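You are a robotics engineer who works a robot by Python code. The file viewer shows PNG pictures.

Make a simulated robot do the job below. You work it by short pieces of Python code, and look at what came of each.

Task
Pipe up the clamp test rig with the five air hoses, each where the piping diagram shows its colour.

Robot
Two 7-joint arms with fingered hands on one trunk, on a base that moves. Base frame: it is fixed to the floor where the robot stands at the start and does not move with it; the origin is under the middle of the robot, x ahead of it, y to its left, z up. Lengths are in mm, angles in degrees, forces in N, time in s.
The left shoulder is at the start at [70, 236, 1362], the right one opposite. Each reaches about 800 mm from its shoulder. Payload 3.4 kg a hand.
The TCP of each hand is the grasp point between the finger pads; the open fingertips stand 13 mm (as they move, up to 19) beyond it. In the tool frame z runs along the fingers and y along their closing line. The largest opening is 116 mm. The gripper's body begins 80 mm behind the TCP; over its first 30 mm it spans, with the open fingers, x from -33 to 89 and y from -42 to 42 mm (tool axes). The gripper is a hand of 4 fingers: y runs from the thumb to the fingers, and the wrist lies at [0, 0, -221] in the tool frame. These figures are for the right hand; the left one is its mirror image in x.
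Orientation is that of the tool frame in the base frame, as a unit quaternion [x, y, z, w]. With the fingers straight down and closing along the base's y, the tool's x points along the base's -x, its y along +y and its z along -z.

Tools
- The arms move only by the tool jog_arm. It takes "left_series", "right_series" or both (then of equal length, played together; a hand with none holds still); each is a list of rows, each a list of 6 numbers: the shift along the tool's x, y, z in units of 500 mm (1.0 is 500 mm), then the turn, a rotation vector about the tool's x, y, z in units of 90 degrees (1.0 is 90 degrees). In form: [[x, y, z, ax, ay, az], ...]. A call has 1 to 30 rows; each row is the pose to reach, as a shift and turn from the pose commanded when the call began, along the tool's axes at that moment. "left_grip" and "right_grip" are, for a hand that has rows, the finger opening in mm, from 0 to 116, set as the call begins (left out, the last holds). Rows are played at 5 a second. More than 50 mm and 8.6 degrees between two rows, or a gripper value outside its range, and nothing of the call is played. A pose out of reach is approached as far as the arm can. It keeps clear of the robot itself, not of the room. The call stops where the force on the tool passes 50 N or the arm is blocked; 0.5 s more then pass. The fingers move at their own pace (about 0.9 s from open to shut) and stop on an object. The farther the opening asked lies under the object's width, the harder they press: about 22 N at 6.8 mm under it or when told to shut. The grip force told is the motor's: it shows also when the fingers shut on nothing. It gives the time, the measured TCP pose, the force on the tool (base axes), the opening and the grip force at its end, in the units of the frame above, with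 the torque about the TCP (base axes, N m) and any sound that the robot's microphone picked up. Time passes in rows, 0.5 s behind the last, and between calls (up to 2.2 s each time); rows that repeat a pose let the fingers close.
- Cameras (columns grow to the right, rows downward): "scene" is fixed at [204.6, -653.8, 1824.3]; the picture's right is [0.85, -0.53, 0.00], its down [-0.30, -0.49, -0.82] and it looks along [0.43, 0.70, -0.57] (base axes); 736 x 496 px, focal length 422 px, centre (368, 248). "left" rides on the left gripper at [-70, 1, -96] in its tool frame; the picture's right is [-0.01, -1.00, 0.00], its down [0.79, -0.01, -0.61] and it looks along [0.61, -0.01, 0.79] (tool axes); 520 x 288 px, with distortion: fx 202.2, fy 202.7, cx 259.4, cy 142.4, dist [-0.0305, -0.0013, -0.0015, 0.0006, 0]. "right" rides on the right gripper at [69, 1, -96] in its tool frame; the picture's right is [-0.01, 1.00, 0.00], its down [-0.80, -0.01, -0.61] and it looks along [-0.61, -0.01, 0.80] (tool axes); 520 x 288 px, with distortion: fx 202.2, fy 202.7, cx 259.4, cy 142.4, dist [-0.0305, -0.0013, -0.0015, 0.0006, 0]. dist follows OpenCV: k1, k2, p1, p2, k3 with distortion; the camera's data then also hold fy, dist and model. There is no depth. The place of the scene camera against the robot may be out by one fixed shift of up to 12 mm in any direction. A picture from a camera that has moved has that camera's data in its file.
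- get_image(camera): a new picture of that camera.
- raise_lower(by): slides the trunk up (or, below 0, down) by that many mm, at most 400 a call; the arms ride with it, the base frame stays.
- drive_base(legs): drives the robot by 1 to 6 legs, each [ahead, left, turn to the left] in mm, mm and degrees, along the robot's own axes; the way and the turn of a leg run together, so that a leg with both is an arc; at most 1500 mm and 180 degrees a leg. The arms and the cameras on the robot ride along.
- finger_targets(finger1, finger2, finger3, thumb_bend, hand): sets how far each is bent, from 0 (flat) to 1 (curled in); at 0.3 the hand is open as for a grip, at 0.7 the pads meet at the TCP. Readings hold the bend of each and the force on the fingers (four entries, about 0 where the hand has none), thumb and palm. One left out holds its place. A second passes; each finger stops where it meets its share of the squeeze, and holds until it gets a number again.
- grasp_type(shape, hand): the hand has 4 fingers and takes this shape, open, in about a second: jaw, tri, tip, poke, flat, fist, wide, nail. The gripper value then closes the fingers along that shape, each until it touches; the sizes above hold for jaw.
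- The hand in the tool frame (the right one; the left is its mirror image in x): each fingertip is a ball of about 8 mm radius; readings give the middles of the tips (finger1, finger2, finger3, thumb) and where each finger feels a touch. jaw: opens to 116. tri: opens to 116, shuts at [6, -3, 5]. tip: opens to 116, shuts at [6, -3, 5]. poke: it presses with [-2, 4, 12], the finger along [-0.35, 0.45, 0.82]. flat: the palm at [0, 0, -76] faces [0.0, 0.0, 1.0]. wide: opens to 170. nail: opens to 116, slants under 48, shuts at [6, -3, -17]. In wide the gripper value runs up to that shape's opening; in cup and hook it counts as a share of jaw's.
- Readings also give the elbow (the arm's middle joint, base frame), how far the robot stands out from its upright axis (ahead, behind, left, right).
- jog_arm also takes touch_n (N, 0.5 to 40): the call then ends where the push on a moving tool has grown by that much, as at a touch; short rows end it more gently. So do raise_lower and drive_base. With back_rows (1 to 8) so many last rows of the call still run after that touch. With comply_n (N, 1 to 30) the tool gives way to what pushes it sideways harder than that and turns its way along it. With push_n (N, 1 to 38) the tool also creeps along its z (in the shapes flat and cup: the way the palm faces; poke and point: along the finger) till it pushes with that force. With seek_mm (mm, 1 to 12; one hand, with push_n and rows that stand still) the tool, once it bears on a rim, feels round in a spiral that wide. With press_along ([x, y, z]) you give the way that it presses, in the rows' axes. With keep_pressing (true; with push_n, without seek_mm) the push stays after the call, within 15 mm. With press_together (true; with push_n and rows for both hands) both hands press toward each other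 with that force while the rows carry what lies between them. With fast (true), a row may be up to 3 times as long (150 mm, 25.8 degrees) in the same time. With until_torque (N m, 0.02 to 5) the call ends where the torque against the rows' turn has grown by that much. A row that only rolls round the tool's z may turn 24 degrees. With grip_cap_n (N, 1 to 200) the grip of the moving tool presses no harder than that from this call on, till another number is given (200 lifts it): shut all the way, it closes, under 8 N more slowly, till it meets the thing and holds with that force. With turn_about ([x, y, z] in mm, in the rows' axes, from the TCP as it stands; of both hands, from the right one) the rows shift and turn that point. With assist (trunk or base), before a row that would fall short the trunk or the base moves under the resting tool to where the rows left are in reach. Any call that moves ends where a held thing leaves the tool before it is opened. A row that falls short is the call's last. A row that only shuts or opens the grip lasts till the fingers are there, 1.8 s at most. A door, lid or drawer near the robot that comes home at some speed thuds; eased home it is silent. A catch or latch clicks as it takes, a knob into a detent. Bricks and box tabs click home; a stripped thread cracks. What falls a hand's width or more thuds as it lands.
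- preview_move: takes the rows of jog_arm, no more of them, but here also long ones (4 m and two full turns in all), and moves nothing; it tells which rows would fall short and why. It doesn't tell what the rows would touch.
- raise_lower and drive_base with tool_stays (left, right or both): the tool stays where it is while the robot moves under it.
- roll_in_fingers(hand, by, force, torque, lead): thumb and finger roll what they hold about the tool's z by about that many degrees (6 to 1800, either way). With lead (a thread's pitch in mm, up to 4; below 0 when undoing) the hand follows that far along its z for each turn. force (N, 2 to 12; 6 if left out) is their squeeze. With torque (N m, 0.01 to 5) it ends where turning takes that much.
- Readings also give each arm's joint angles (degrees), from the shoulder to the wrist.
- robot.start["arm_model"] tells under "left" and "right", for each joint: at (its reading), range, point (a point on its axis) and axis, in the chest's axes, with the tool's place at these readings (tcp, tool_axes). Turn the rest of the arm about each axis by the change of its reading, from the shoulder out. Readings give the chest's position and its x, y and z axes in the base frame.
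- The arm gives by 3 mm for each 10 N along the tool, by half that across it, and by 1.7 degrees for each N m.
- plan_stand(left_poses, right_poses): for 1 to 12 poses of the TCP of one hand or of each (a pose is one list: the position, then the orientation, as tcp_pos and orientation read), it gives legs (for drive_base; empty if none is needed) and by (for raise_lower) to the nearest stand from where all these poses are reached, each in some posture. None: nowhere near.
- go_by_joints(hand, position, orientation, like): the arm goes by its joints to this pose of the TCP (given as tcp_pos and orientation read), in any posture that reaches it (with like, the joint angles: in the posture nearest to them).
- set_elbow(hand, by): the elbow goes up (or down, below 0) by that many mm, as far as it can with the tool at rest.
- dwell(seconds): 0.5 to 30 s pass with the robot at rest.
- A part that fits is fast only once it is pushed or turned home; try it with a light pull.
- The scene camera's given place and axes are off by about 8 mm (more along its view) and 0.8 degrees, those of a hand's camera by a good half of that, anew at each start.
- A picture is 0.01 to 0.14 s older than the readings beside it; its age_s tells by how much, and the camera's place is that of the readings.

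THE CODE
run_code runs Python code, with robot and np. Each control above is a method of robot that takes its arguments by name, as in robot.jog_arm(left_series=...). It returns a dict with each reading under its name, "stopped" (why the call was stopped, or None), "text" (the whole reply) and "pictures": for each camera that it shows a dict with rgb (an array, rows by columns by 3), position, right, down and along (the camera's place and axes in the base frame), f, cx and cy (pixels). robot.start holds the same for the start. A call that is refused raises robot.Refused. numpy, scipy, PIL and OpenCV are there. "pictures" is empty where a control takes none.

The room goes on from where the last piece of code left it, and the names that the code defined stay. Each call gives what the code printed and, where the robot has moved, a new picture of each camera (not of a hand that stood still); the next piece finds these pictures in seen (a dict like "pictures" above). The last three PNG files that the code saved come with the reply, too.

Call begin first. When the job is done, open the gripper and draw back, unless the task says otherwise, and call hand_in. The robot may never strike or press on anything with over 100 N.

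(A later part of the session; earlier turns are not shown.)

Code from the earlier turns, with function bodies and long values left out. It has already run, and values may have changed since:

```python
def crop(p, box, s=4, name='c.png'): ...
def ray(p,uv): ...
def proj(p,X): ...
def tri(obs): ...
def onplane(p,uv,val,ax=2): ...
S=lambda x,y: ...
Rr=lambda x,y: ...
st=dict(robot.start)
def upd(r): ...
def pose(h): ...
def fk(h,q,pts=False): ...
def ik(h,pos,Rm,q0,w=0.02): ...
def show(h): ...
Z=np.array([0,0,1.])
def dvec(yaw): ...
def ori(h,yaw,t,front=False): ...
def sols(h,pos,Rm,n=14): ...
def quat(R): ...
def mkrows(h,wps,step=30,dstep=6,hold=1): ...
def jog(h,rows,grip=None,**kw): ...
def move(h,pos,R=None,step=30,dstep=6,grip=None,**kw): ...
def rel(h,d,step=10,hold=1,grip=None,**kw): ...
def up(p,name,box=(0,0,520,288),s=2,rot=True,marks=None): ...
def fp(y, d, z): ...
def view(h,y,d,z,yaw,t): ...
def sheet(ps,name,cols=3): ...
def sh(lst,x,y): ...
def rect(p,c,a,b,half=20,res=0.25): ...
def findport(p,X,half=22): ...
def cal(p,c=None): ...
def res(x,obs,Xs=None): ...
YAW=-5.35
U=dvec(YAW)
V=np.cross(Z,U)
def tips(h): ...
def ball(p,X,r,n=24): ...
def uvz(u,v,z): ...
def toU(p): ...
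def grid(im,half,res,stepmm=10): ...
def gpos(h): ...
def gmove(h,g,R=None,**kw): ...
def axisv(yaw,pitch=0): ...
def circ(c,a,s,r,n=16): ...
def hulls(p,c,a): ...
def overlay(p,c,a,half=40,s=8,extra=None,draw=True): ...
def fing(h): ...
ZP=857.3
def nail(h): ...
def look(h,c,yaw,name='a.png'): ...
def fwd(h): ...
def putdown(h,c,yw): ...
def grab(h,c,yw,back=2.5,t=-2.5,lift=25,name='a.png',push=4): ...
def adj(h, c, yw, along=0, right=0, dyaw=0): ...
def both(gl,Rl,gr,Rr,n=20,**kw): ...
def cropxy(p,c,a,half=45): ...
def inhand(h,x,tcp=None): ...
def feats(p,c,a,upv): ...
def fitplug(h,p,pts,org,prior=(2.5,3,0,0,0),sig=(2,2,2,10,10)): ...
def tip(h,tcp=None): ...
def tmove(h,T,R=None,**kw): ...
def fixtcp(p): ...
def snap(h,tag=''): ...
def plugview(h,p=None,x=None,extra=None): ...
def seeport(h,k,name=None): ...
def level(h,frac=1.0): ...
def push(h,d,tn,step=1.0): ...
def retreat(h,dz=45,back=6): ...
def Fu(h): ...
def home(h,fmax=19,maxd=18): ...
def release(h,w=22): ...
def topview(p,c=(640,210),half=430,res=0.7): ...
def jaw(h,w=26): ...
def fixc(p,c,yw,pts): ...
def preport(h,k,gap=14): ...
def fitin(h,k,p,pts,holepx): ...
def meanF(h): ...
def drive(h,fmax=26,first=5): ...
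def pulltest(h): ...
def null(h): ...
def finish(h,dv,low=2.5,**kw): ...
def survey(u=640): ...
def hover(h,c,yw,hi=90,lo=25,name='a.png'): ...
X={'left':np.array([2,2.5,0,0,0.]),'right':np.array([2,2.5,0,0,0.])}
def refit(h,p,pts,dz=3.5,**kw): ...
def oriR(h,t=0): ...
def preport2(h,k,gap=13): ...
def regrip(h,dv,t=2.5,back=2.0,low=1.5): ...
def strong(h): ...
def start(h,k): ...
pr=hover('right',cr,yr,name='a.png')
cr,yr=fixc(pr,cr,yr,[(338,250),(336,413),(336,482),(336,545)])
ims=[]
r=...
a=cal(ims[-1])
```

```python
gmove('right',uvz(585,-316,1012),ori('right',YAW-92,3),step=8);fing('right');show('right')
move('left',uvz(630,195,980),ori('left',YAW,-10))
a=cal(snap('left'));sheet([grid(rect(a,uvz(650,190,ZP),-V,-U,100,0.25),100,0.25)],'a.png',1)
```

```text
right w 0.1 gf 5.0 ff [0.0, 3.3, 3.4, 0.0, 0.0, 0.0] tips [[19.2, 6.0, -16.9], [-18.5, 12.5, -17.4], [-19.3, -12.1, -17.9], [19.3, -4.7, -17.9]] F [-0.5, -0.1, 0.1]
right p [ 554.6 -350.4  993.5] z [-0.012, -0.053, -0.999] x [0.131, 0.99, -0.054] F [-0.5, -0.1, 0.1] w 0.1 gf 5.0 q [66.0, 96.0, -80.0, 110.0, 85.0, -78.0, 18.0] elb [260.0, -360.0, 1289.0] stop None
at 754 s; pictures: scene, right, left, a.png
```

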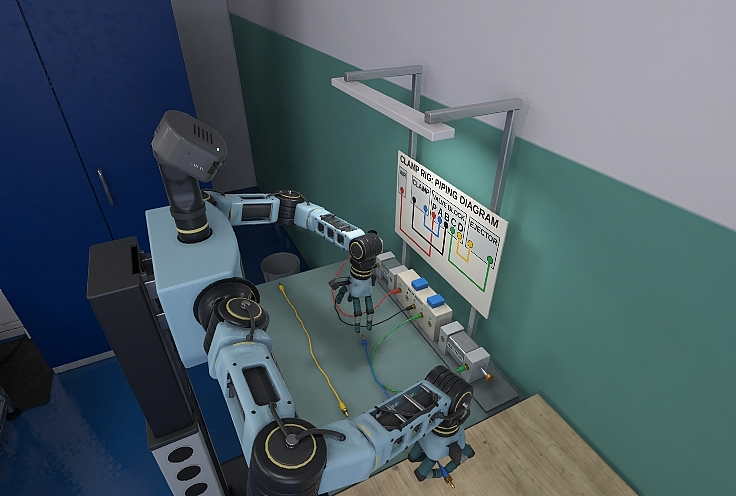

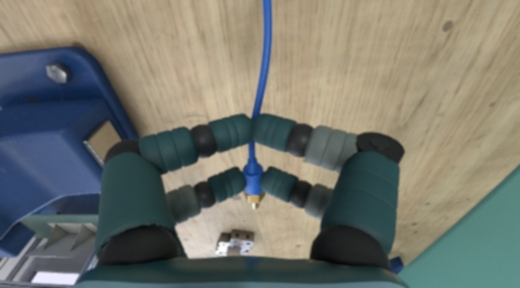

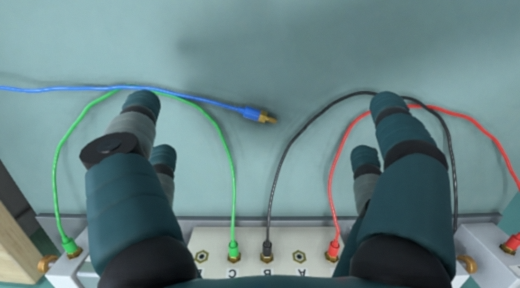

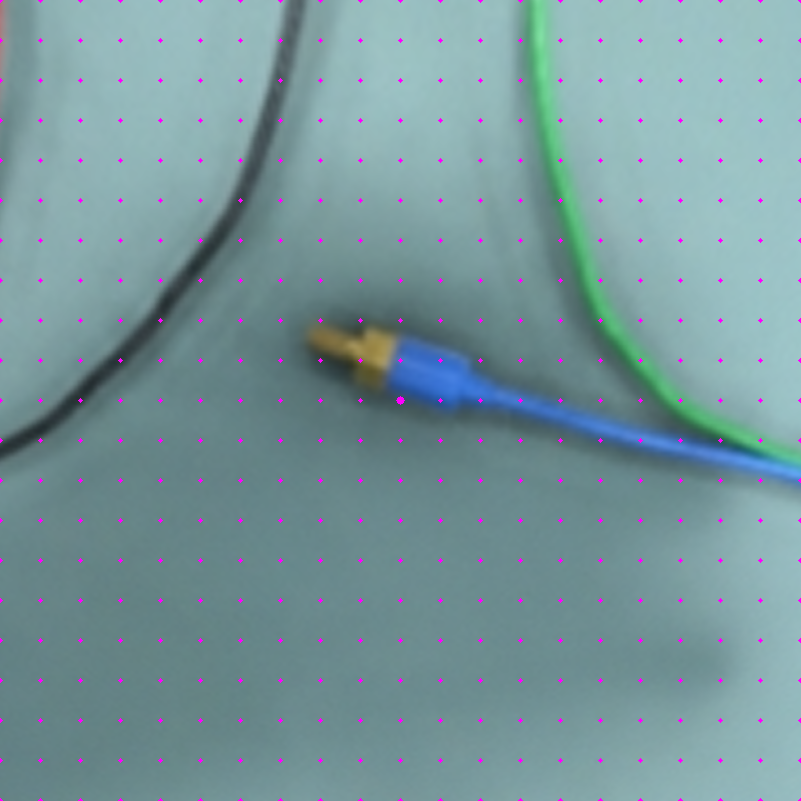

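```python
jaw('left',4)
R_=ori('left',YAW-10,2)
gmove('left',uvz(676,181,900),R_,step=12)
r=gmove('left',uvz(676,181,861.5),R_,step=4,touch_n=3);print(toU(gpos('left')))
if not r['stopped']:
    r=gmove('left',uvz(608,183,861.5),ori('left',YAW,2),step=3.5,touch_n=4);print(toU(gpos('left')))
rel('left',U*4+Z*70,step=12)
move('left',uvz(590,185,980),ori('left',YAW+30,0));nail('left')
a=cal(snap('left'));sheet([grid(rect(a,uvz(600,180,ZP),-V,-U,100,0.25),100,0.25)],'a.png',1);fing('right')
```

```text
[676.2 181.8 861.1]
[606.8 182.  862.3]
right w 0.1 gf 5.3 ff [0.0, 3.2, 3.4, 0.0, 0.1, 0.0] tips [[19.2, 6.0, -16.9], [-18.5, 12.5, -17.4], [-19.3, -12.1, -17.9], [19.3, -4.7, -17.9]] F [0.3, 0.2, -0.4]
at 775 s; pictures: scene, left, a.png
```

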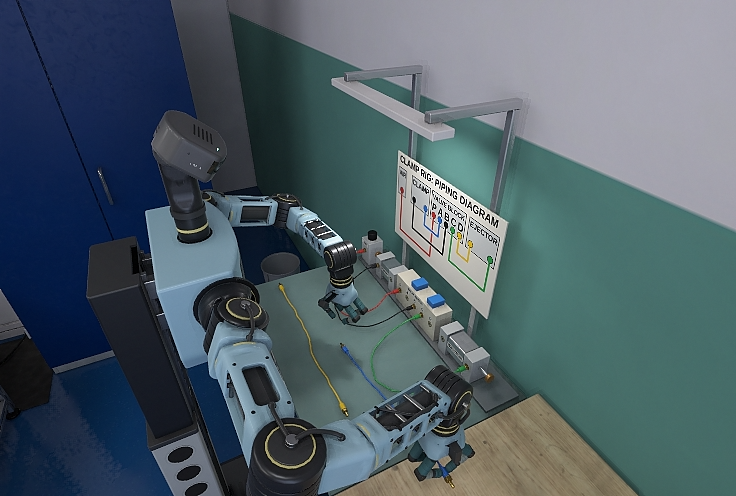

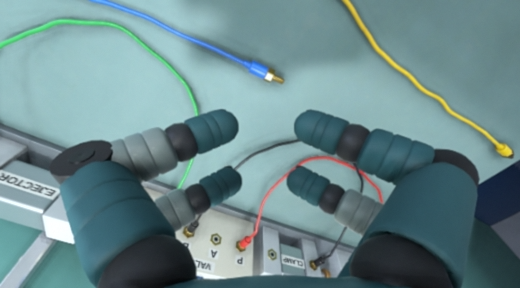

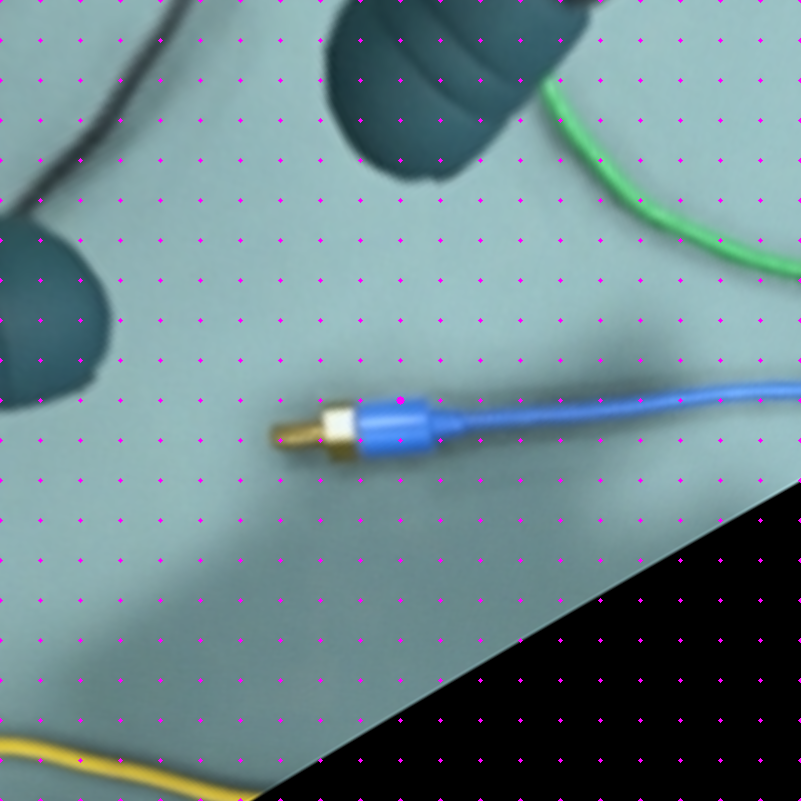

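```python
cl=uvz(593,181.5,ZP);yl=YAW+95
pl_=hover('left',cl,yl,name='a.png')
```

```text
left p [607.7 107.3 864. ] z [0.004, 0.001, -1.0] x [0.007, 1.0, 0.001] F [-0.2, 0.7, -0.5] w 25.3 gf 0.0 q [54.0, 14.0, -87.0, 92.0, 54.0, -85.0, 83.0] elb [548.0, 404.0, 1124.0] stop None
at 781 s; pictures: scene, left, a.png
```

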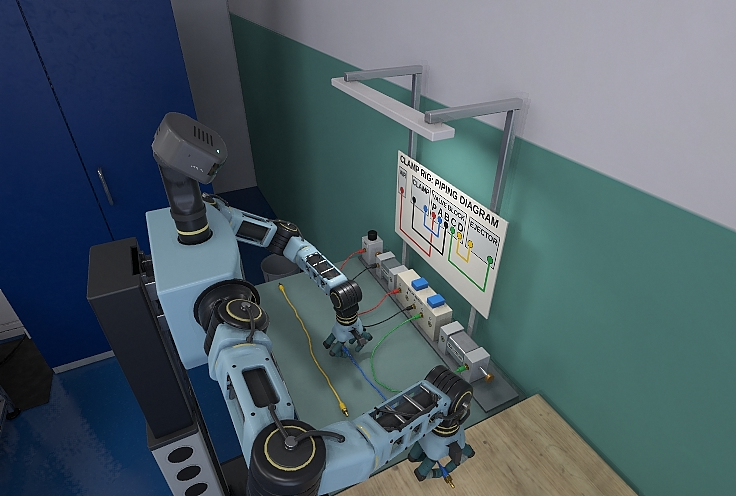

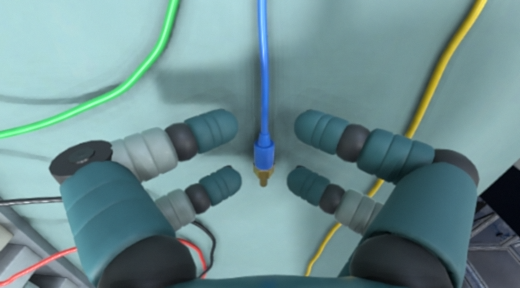

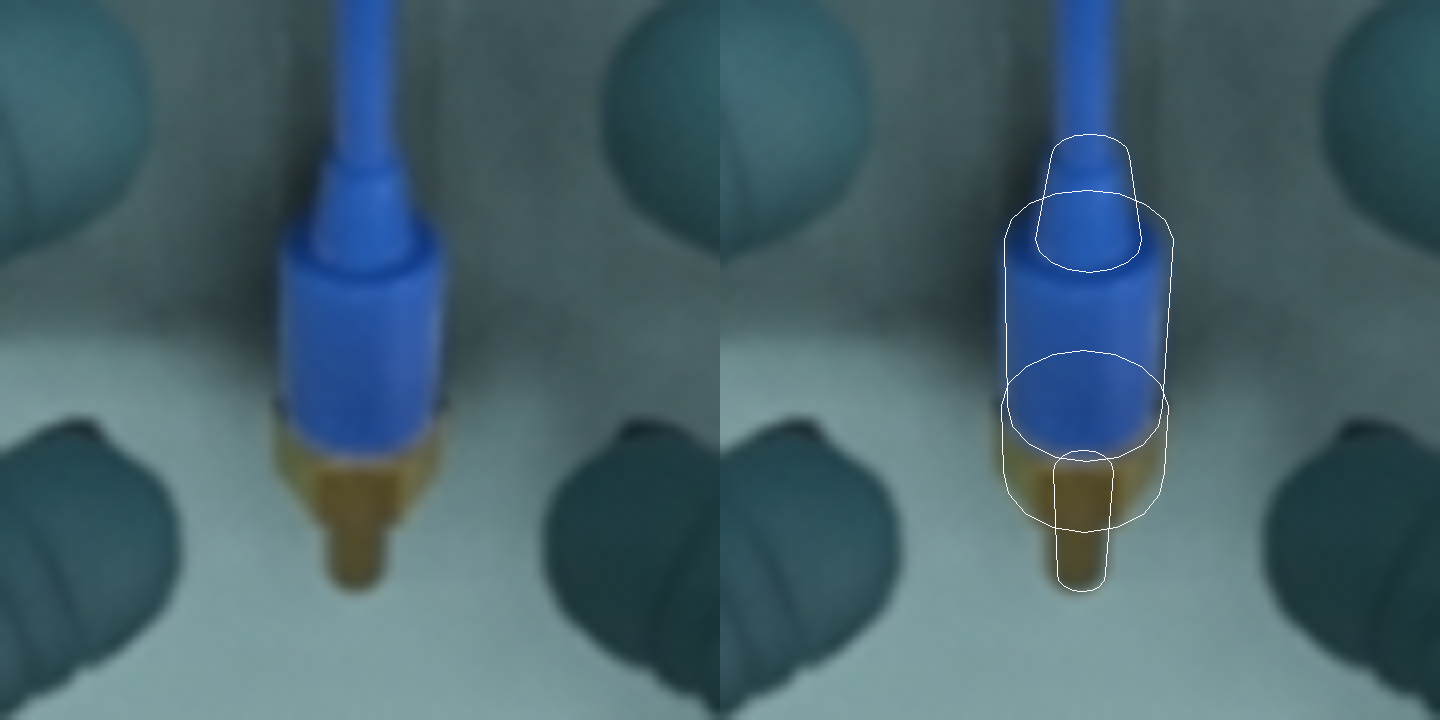

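```python
pl_=look('left',cl,yl,'a.png')
show('left');show('right');print(toU(gpos('left')),toU(gpos('right')))
from PIL import Image
Image.fromarray(snap('scene')['rgb']).resize((1472,992),Image.BICUBIC).save('b.png')
```

```text
left p [607.7 107.3 864. ] z [0.004, 0.001, -1.0] x [0.007, 1.0, 0.001] F [-0.2, 0.7, -0.5] w 25.3 gf 0.0 q [54.0, 14.0, -87.0, 92.0, 54.0, -85.0, 83.0] elb [548.0, 404.0, 1124.0] stop None
right p [ 554.5 -350.6  993.8] z [-0.012, -0.053, -0.999] x [0.132, 0.99, -0.054] F [-0.6, -0.1, 0.1] w 0.1 gf 4.9 q [66.0, 96.0, -80.0, 110.0, 84.0, -78.0, 18.0] elb [260.0, -360.0, 1289.0] stop None
[593.3 182.4 882. ] [ 584.1 -315.4 1012.8]
at 781 s; pictures: a.png, b.png
```

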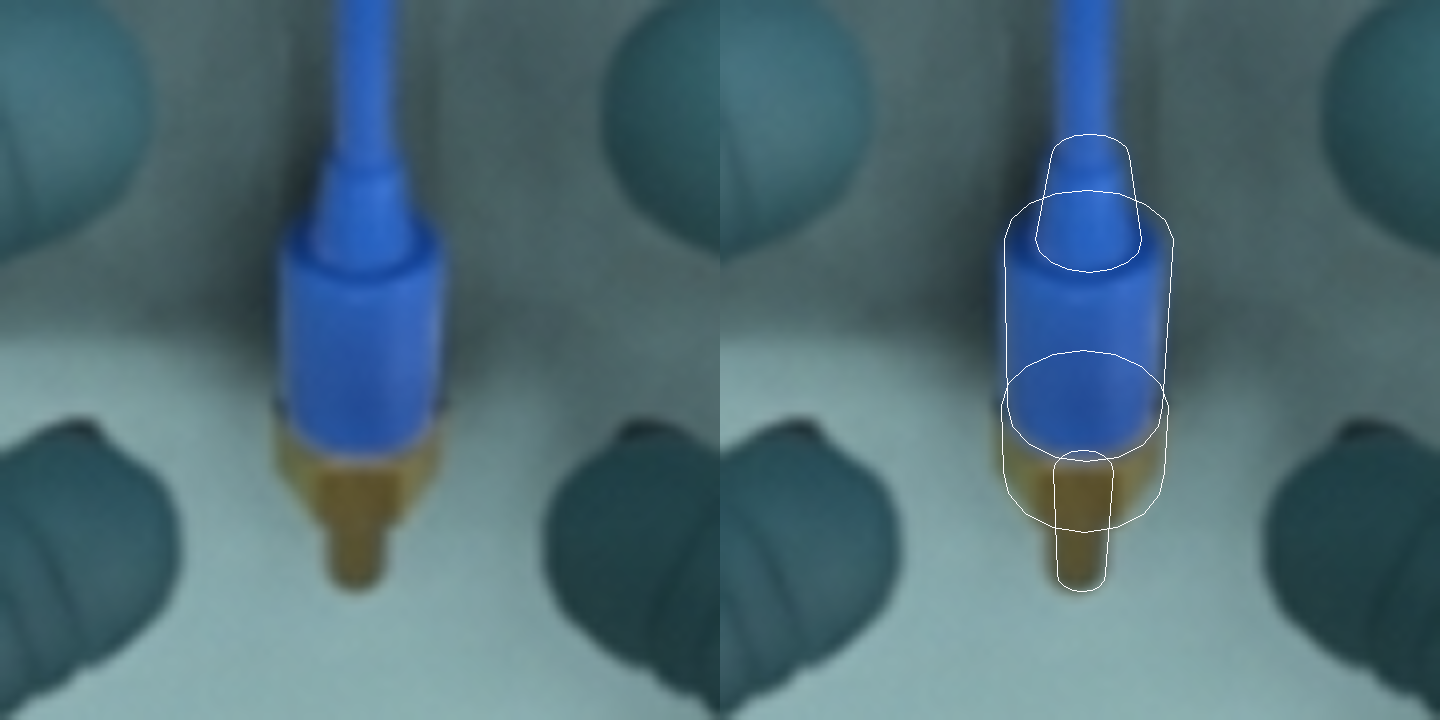

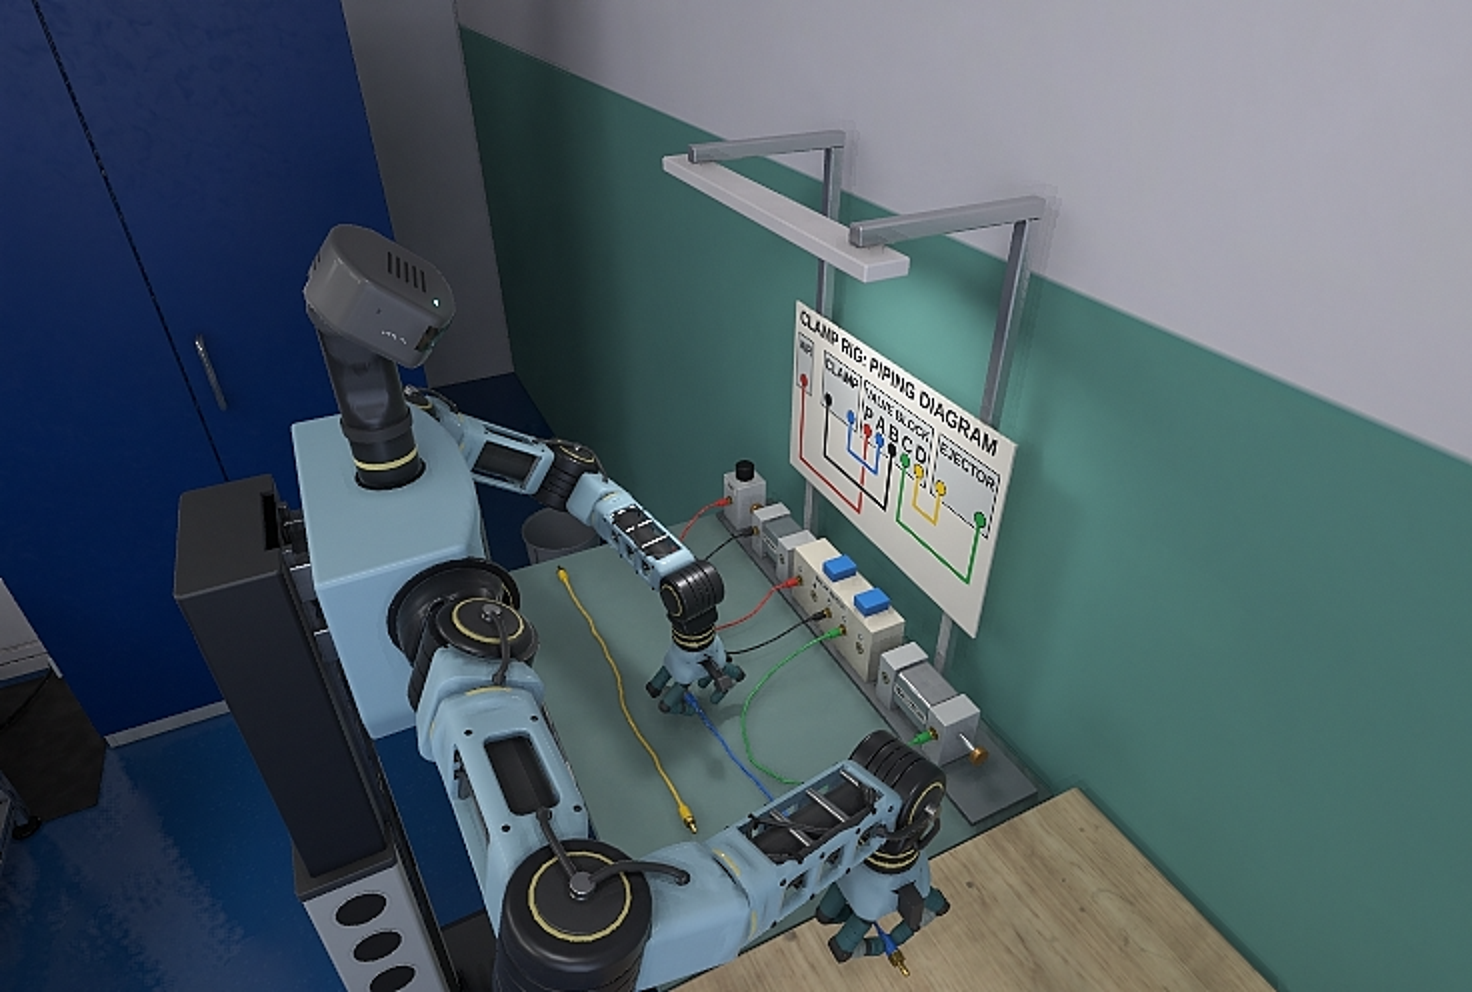

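```python
cl,yl=fixc(pl_,cl,yl,[(361,286),(359,460),(357,528),(355,588)])
grab('left',cl,yl,lift=15,back=1.5,push=7)
```

```text
plug [593.6 181.5 857.3] yaw 95.1 res [ 0.   0.4 -0.1  0.   0.   0.1  0.  -0.7]
STOPPED: stopped in row 6 (left hand): the force on the tool changed by as much as was asked; the commanded pose now lies on the row's line, as far along as the tool got
touch [594.5 177.5 859.2] want [593.8 180.  857.3]
left w 0.0 gf 22.7 ff [0.0, 20.0, 19.0, 0.1, 0.0, 0.0] tips [[-19.0, 6.8, -16.7], [19.1, 11.0, -19.6], [19.1, -10.6, -18.5], [-18.8, -4.2, -16.2]] F [0.7, 0.7, 7.0]
left w 0.0 gf 22.0 ff [0.1, 17.8, 17.6, 0.0, 0.0, 0.1] tips [[-19.0, 6.8, -16.7], [19.1, 11.0, -19.6], [19.1, -10.6, -18.5], [-18.8, -4.2, -16.2]] F [0.3, 0.7, 0.0]
[None, [18.4, 5.8, -18.4], [18.3, -5.6, -17.5], None]
at 789 s; pictures: scene, left, a.png
```

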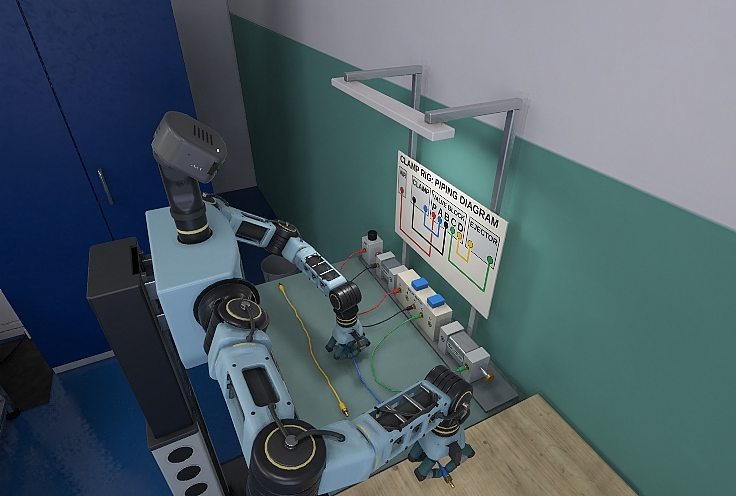

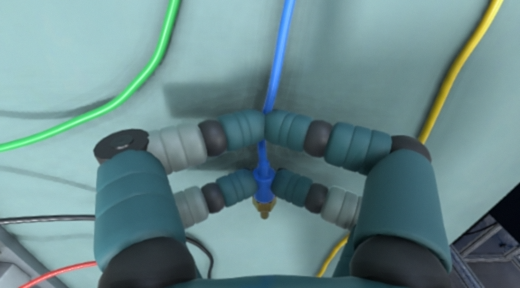

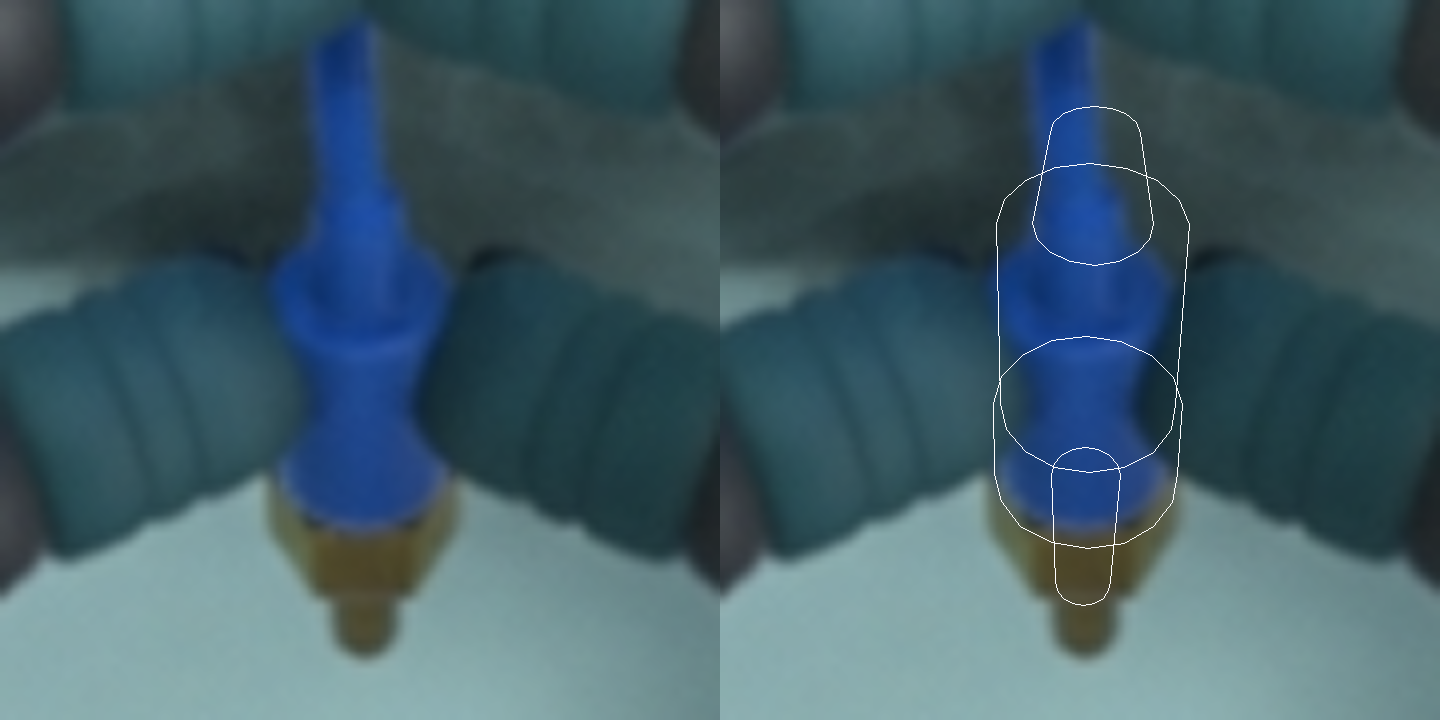

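```python
both(uvz(610,230,975),ori('left',YAW+75,-2),uvz(580,-235,1012),ori('right',YAW-90,0),n=7)
both(uvz(770,355,965),ori('left',YAW,-2),uvz(575,-10,965),ori('right',YAW-90,0),n=13)
gmove('left',uvz(786,355,918),oriR('left',-2),step=12,touch_n=None) if False else gmove('left',uvz(786,355,918),oriR('left',-2),step=14)
fing('left');fing('right');show('left');show('right')
X['left']=np.array([2,2.5,0,0,0.])
p,ims=plugview('left');sheet(ims,'a.png',2)
```

```text
left w 0.0 gf 4.8 ff [0.1, 3.6, 3.2, 0.0, 0.1, 0.1] tips [[-18.9, 7.5, -15.8], [19.4, 11.5, -17.1], [19.6, -12.8, -18.0], [-19.2, -5.1, -16.6]] F [0.5, 0.0, 0.4]
right w 0.1 gf 5.7 ff [0.1, 2.8, 3.0, 0.1, 0.0, 0.0] tips [[19.2, 6.0, -16.9], [-18.5, 12.5, -17.4], [-18.8, -11.6, -18.6], [19.3, -4.7, -17.9]] F [-0.6, -0.6, 0.4]
left p [796.6 281.8 900.7] z [-0.034, 0.006, -0.999] x [0.995, -0.094, -0.034] F [0.5, 0.0, 0.4] w 0.0 gf 4.8 q [68.0, 27.0, -84.0, 65.0, 75.0, -79.0, -52.0] elb [569.0, 461.0, 1193.0] stop None
right p [573.8 -44.3 945.9] z [-0.0, -0.003, -1.0] x [0.095, 0.996, -0.003] F [-0.6, -0.6, 0.4] w 0.1 gf 5.7 q [62.0, 56.0, -84.0, 126.0, 67.0, -85.0, 71.0] elb [423.0, -307.0, 1207.0] stop None
at 796 s; pictures: scene, right, left, a.png
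```

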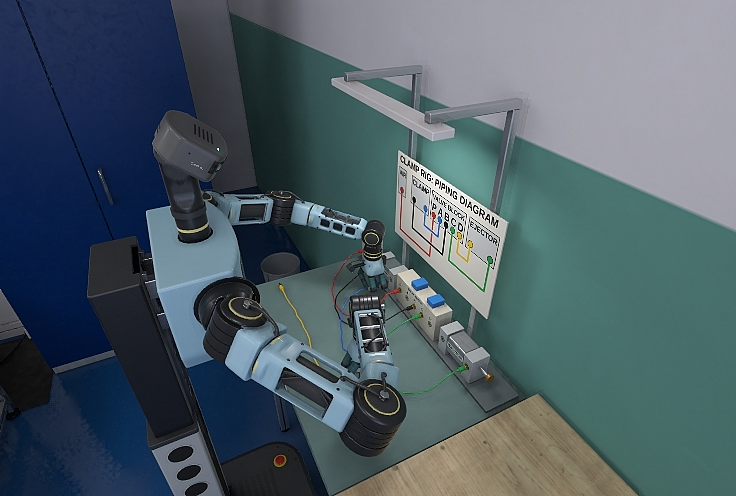

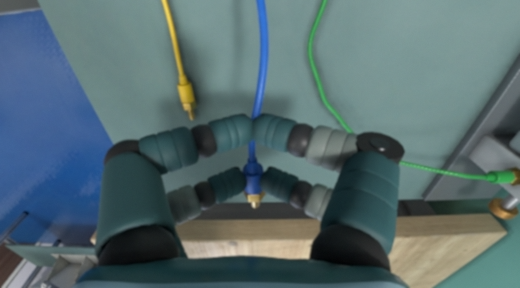

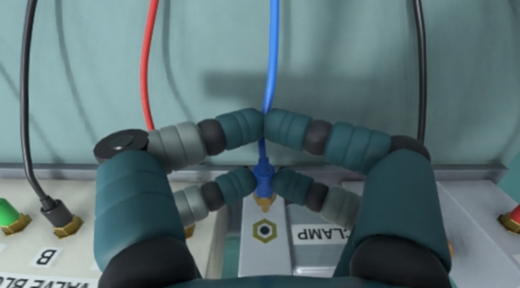

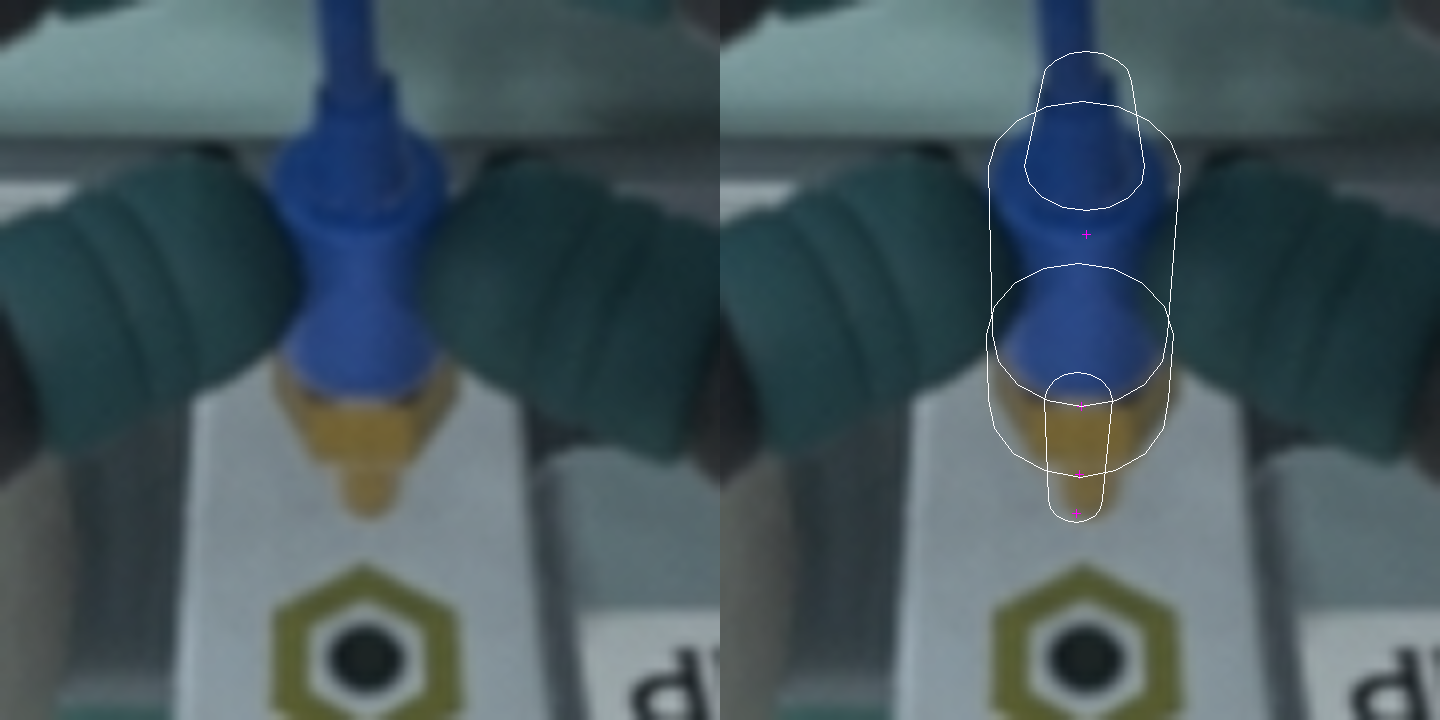

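```python
upd(robot.dwell(seconds=2));fing('left')
p,ims=plugview('left');sheet(ims,'a.png',2)
```

```text
left w 0.0 gf 5.2 ff [0.0, 3.6, 3.3, 0.1, 0.0, 0.0] tips [[-18.9, 7.5, -15.8], [19.4, 11.5, -17.1], [19.6, -12.8, -18.0], [-19.2, -5.1, -16.6]] F [-0.1, -0.6, -0.4]
at 798 s; pictures: scene, a.png
```

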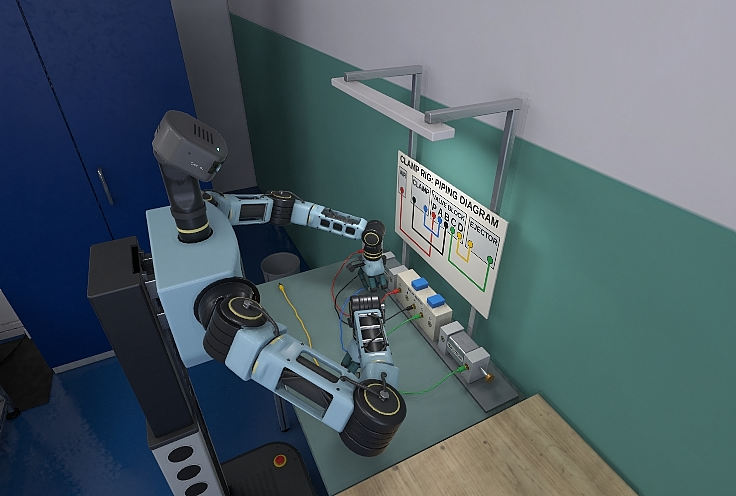

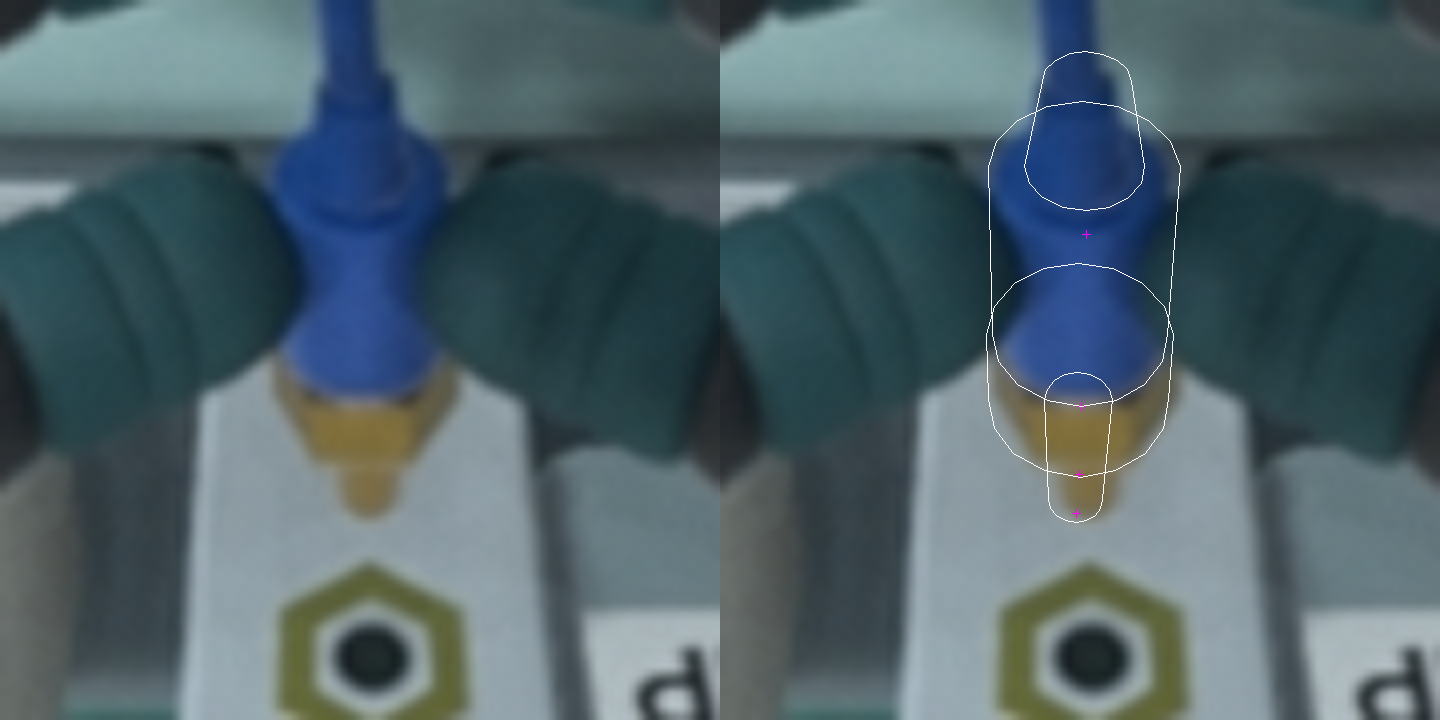

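```python
refit('left',p,[(361,230),(363,400),(366,467),(368,512)],dz=4.5)
preport2('left','CLR')
ok=start('left','CLR')
```

```text
left s,dz,dy,pitch(down+),yaw [ 3.2  4.  -0.1 -0.7  2. ] res [-0.1 -0.2  0.2  0.1  0.   0.3 -0.1 -0.2] sd [1.5 1.2 0.2 0.8 0.5]
left w 0.0 gf 4.8 ff [0.0, 3.7, 3.3, 0.0, 0.1, 0.0] tips [[-18.9, 7.5, -15.8], [19.4, 12.0, -17.7], [19.6, -12.8, -18.0], [-19.2, -5.1, -16.6]] F [-0.8, -0.2, 0.5]
left CLR score 0.94 seen-map [-0.   0.5 -0.2] port-tip [13.   0.8  0.1] axis [ 0.2 -0.3]
left CLR score 0.84 seen-map [-0.   0.5  0.2] port-tip [ 5.4 -0.3 -0.5] axis [ 0.3 -0.2]
G at face contact 813.141980327877
STOPPED: stopped in row 13 (left hand): the force on the tool changed by as much as was asked; the commanded pose now lies on the row's line, as far along as the tool got
F(uvz) [-2.4  0.4  0.1] G [815.5 356.2 916.9] ff [0.0, 3.5, 3.5, 0.0, 0.1, 0.0] gf 5.1
depth 2.3285554348174173
not in?
at 804 s; pictures: scene, left, a.png
```

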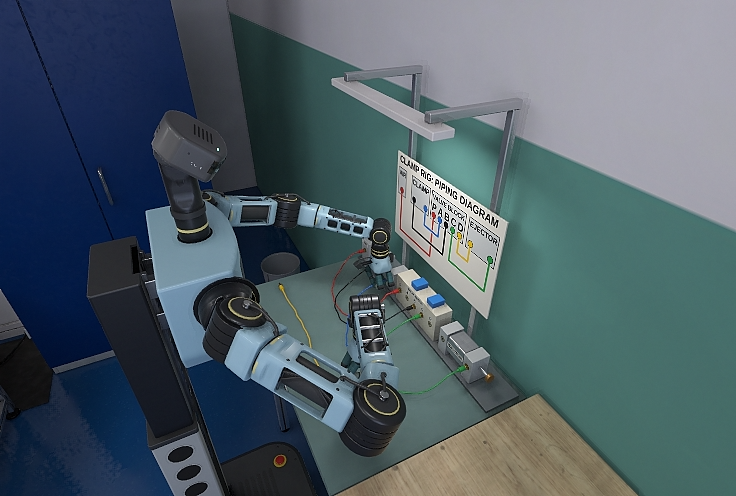

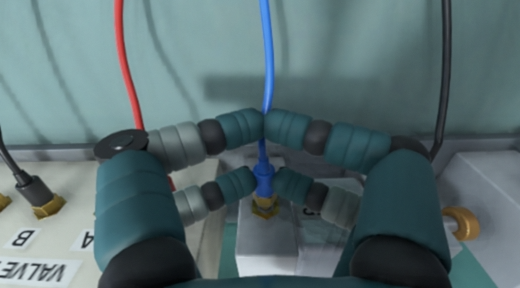

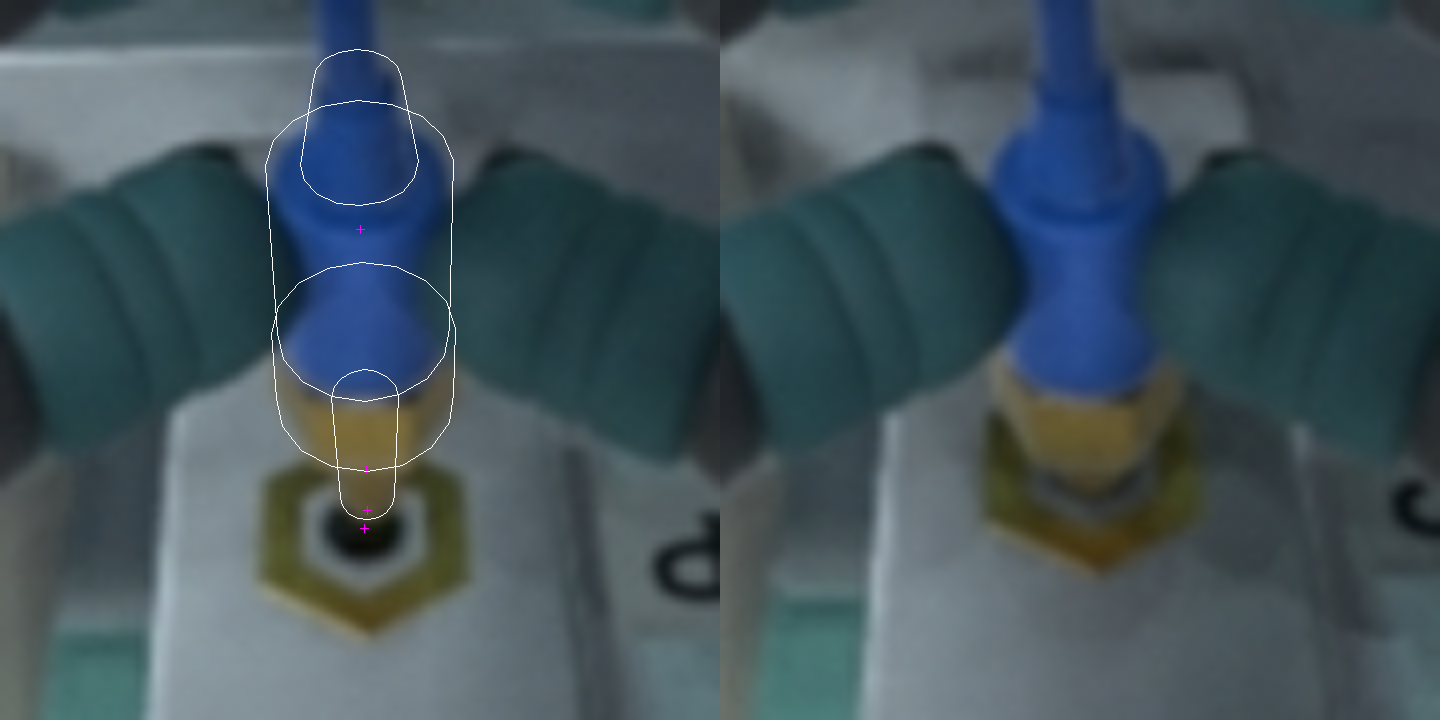

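```python
h='left';g0=813.1
for i in range(5):
    push(h,2,6);print('depth',gpos(h)@U-g0)
    if Fu(h)>5.8 or gpos(h)@U-g0>8.5 or min(st[h+'_finger forces'][1:3])<1.3: break
p,ims=plugview(h);sheet(ims,'a.png',2)
```

```text
F(uvz) [-5.5  0.9  0.6] G [816.  356.5 916.6] ff [0.1, 3.5, 3.4, 0.1, 0.0, 0.0] gf 5.2
depth 2.851028947383952
F(uvz) [-4.3 -0.9  0.3] G [820.2 357.2 916.9] ff [0.0, 3.6, 3.3, 0.0, 0.1, 0.0] gf 4.6
depth 7.1043250567975065
F(uvz) [-6.7 -0.4  0.1] G [819.2 356.4 917.4] ff [0.1, 3.6, 3.4, 0.1, 0.1, 0.0] gf 5.1
depth 6.074384615359918
at 807 s; pictures: scene, left, a.png
```

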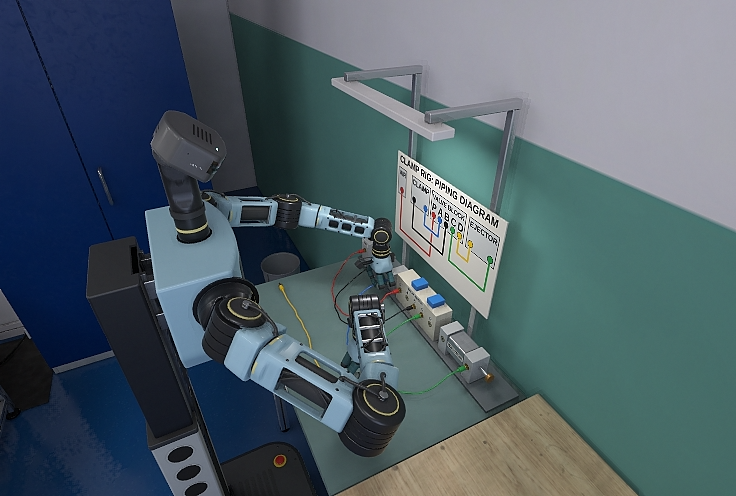

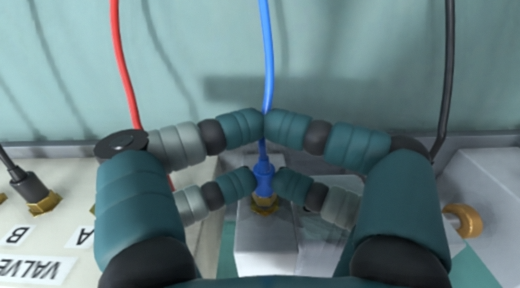

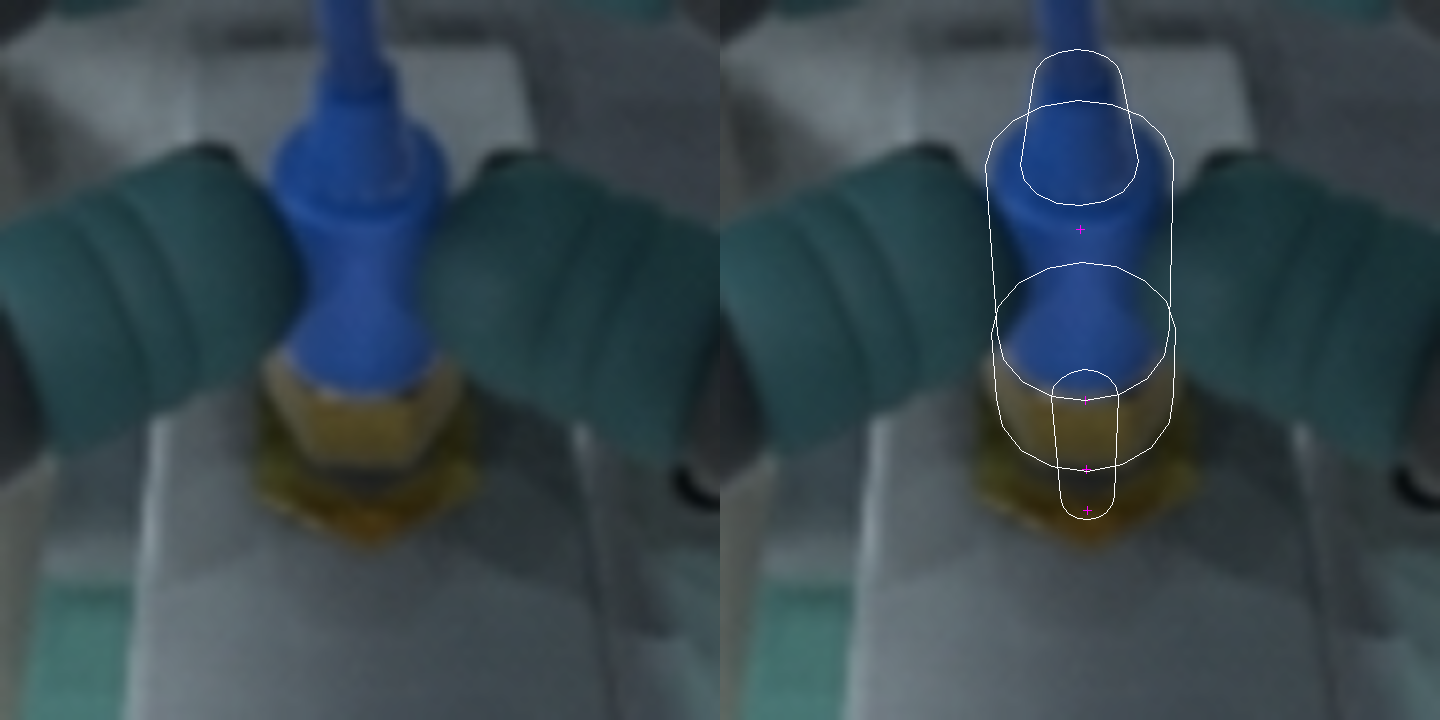

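```python
push(h,-1.0,30)
jog(h,[[0]*6]*4,grip=20);fing(h);print(toU(gpos(h)))
p,ims=plugview(h);sheet(ims,'a.png',2)
```

```text
F(uvz) [-6.7  0.5 -0.5] G [819.2 356.3 917.3] ff [0.1, 3.5, 3.4, 0.1, 0.0, 0.1] gf 4.6
left w 20.1 gf 0.0 ff [0.1, 0.0, 0.0, 0.0, 0.0, 0.1] tips [[-18.7, 17.6, -17.4], [18.9, 18.6, -16.8], [19.3, -18.0, -16.6], [-19.1, -17.9, -17.8]] F [-0.2, 0.7, 0.5]
[820.  357.7 916. ]
at 810 s; pictures: scene, left, a.png
```

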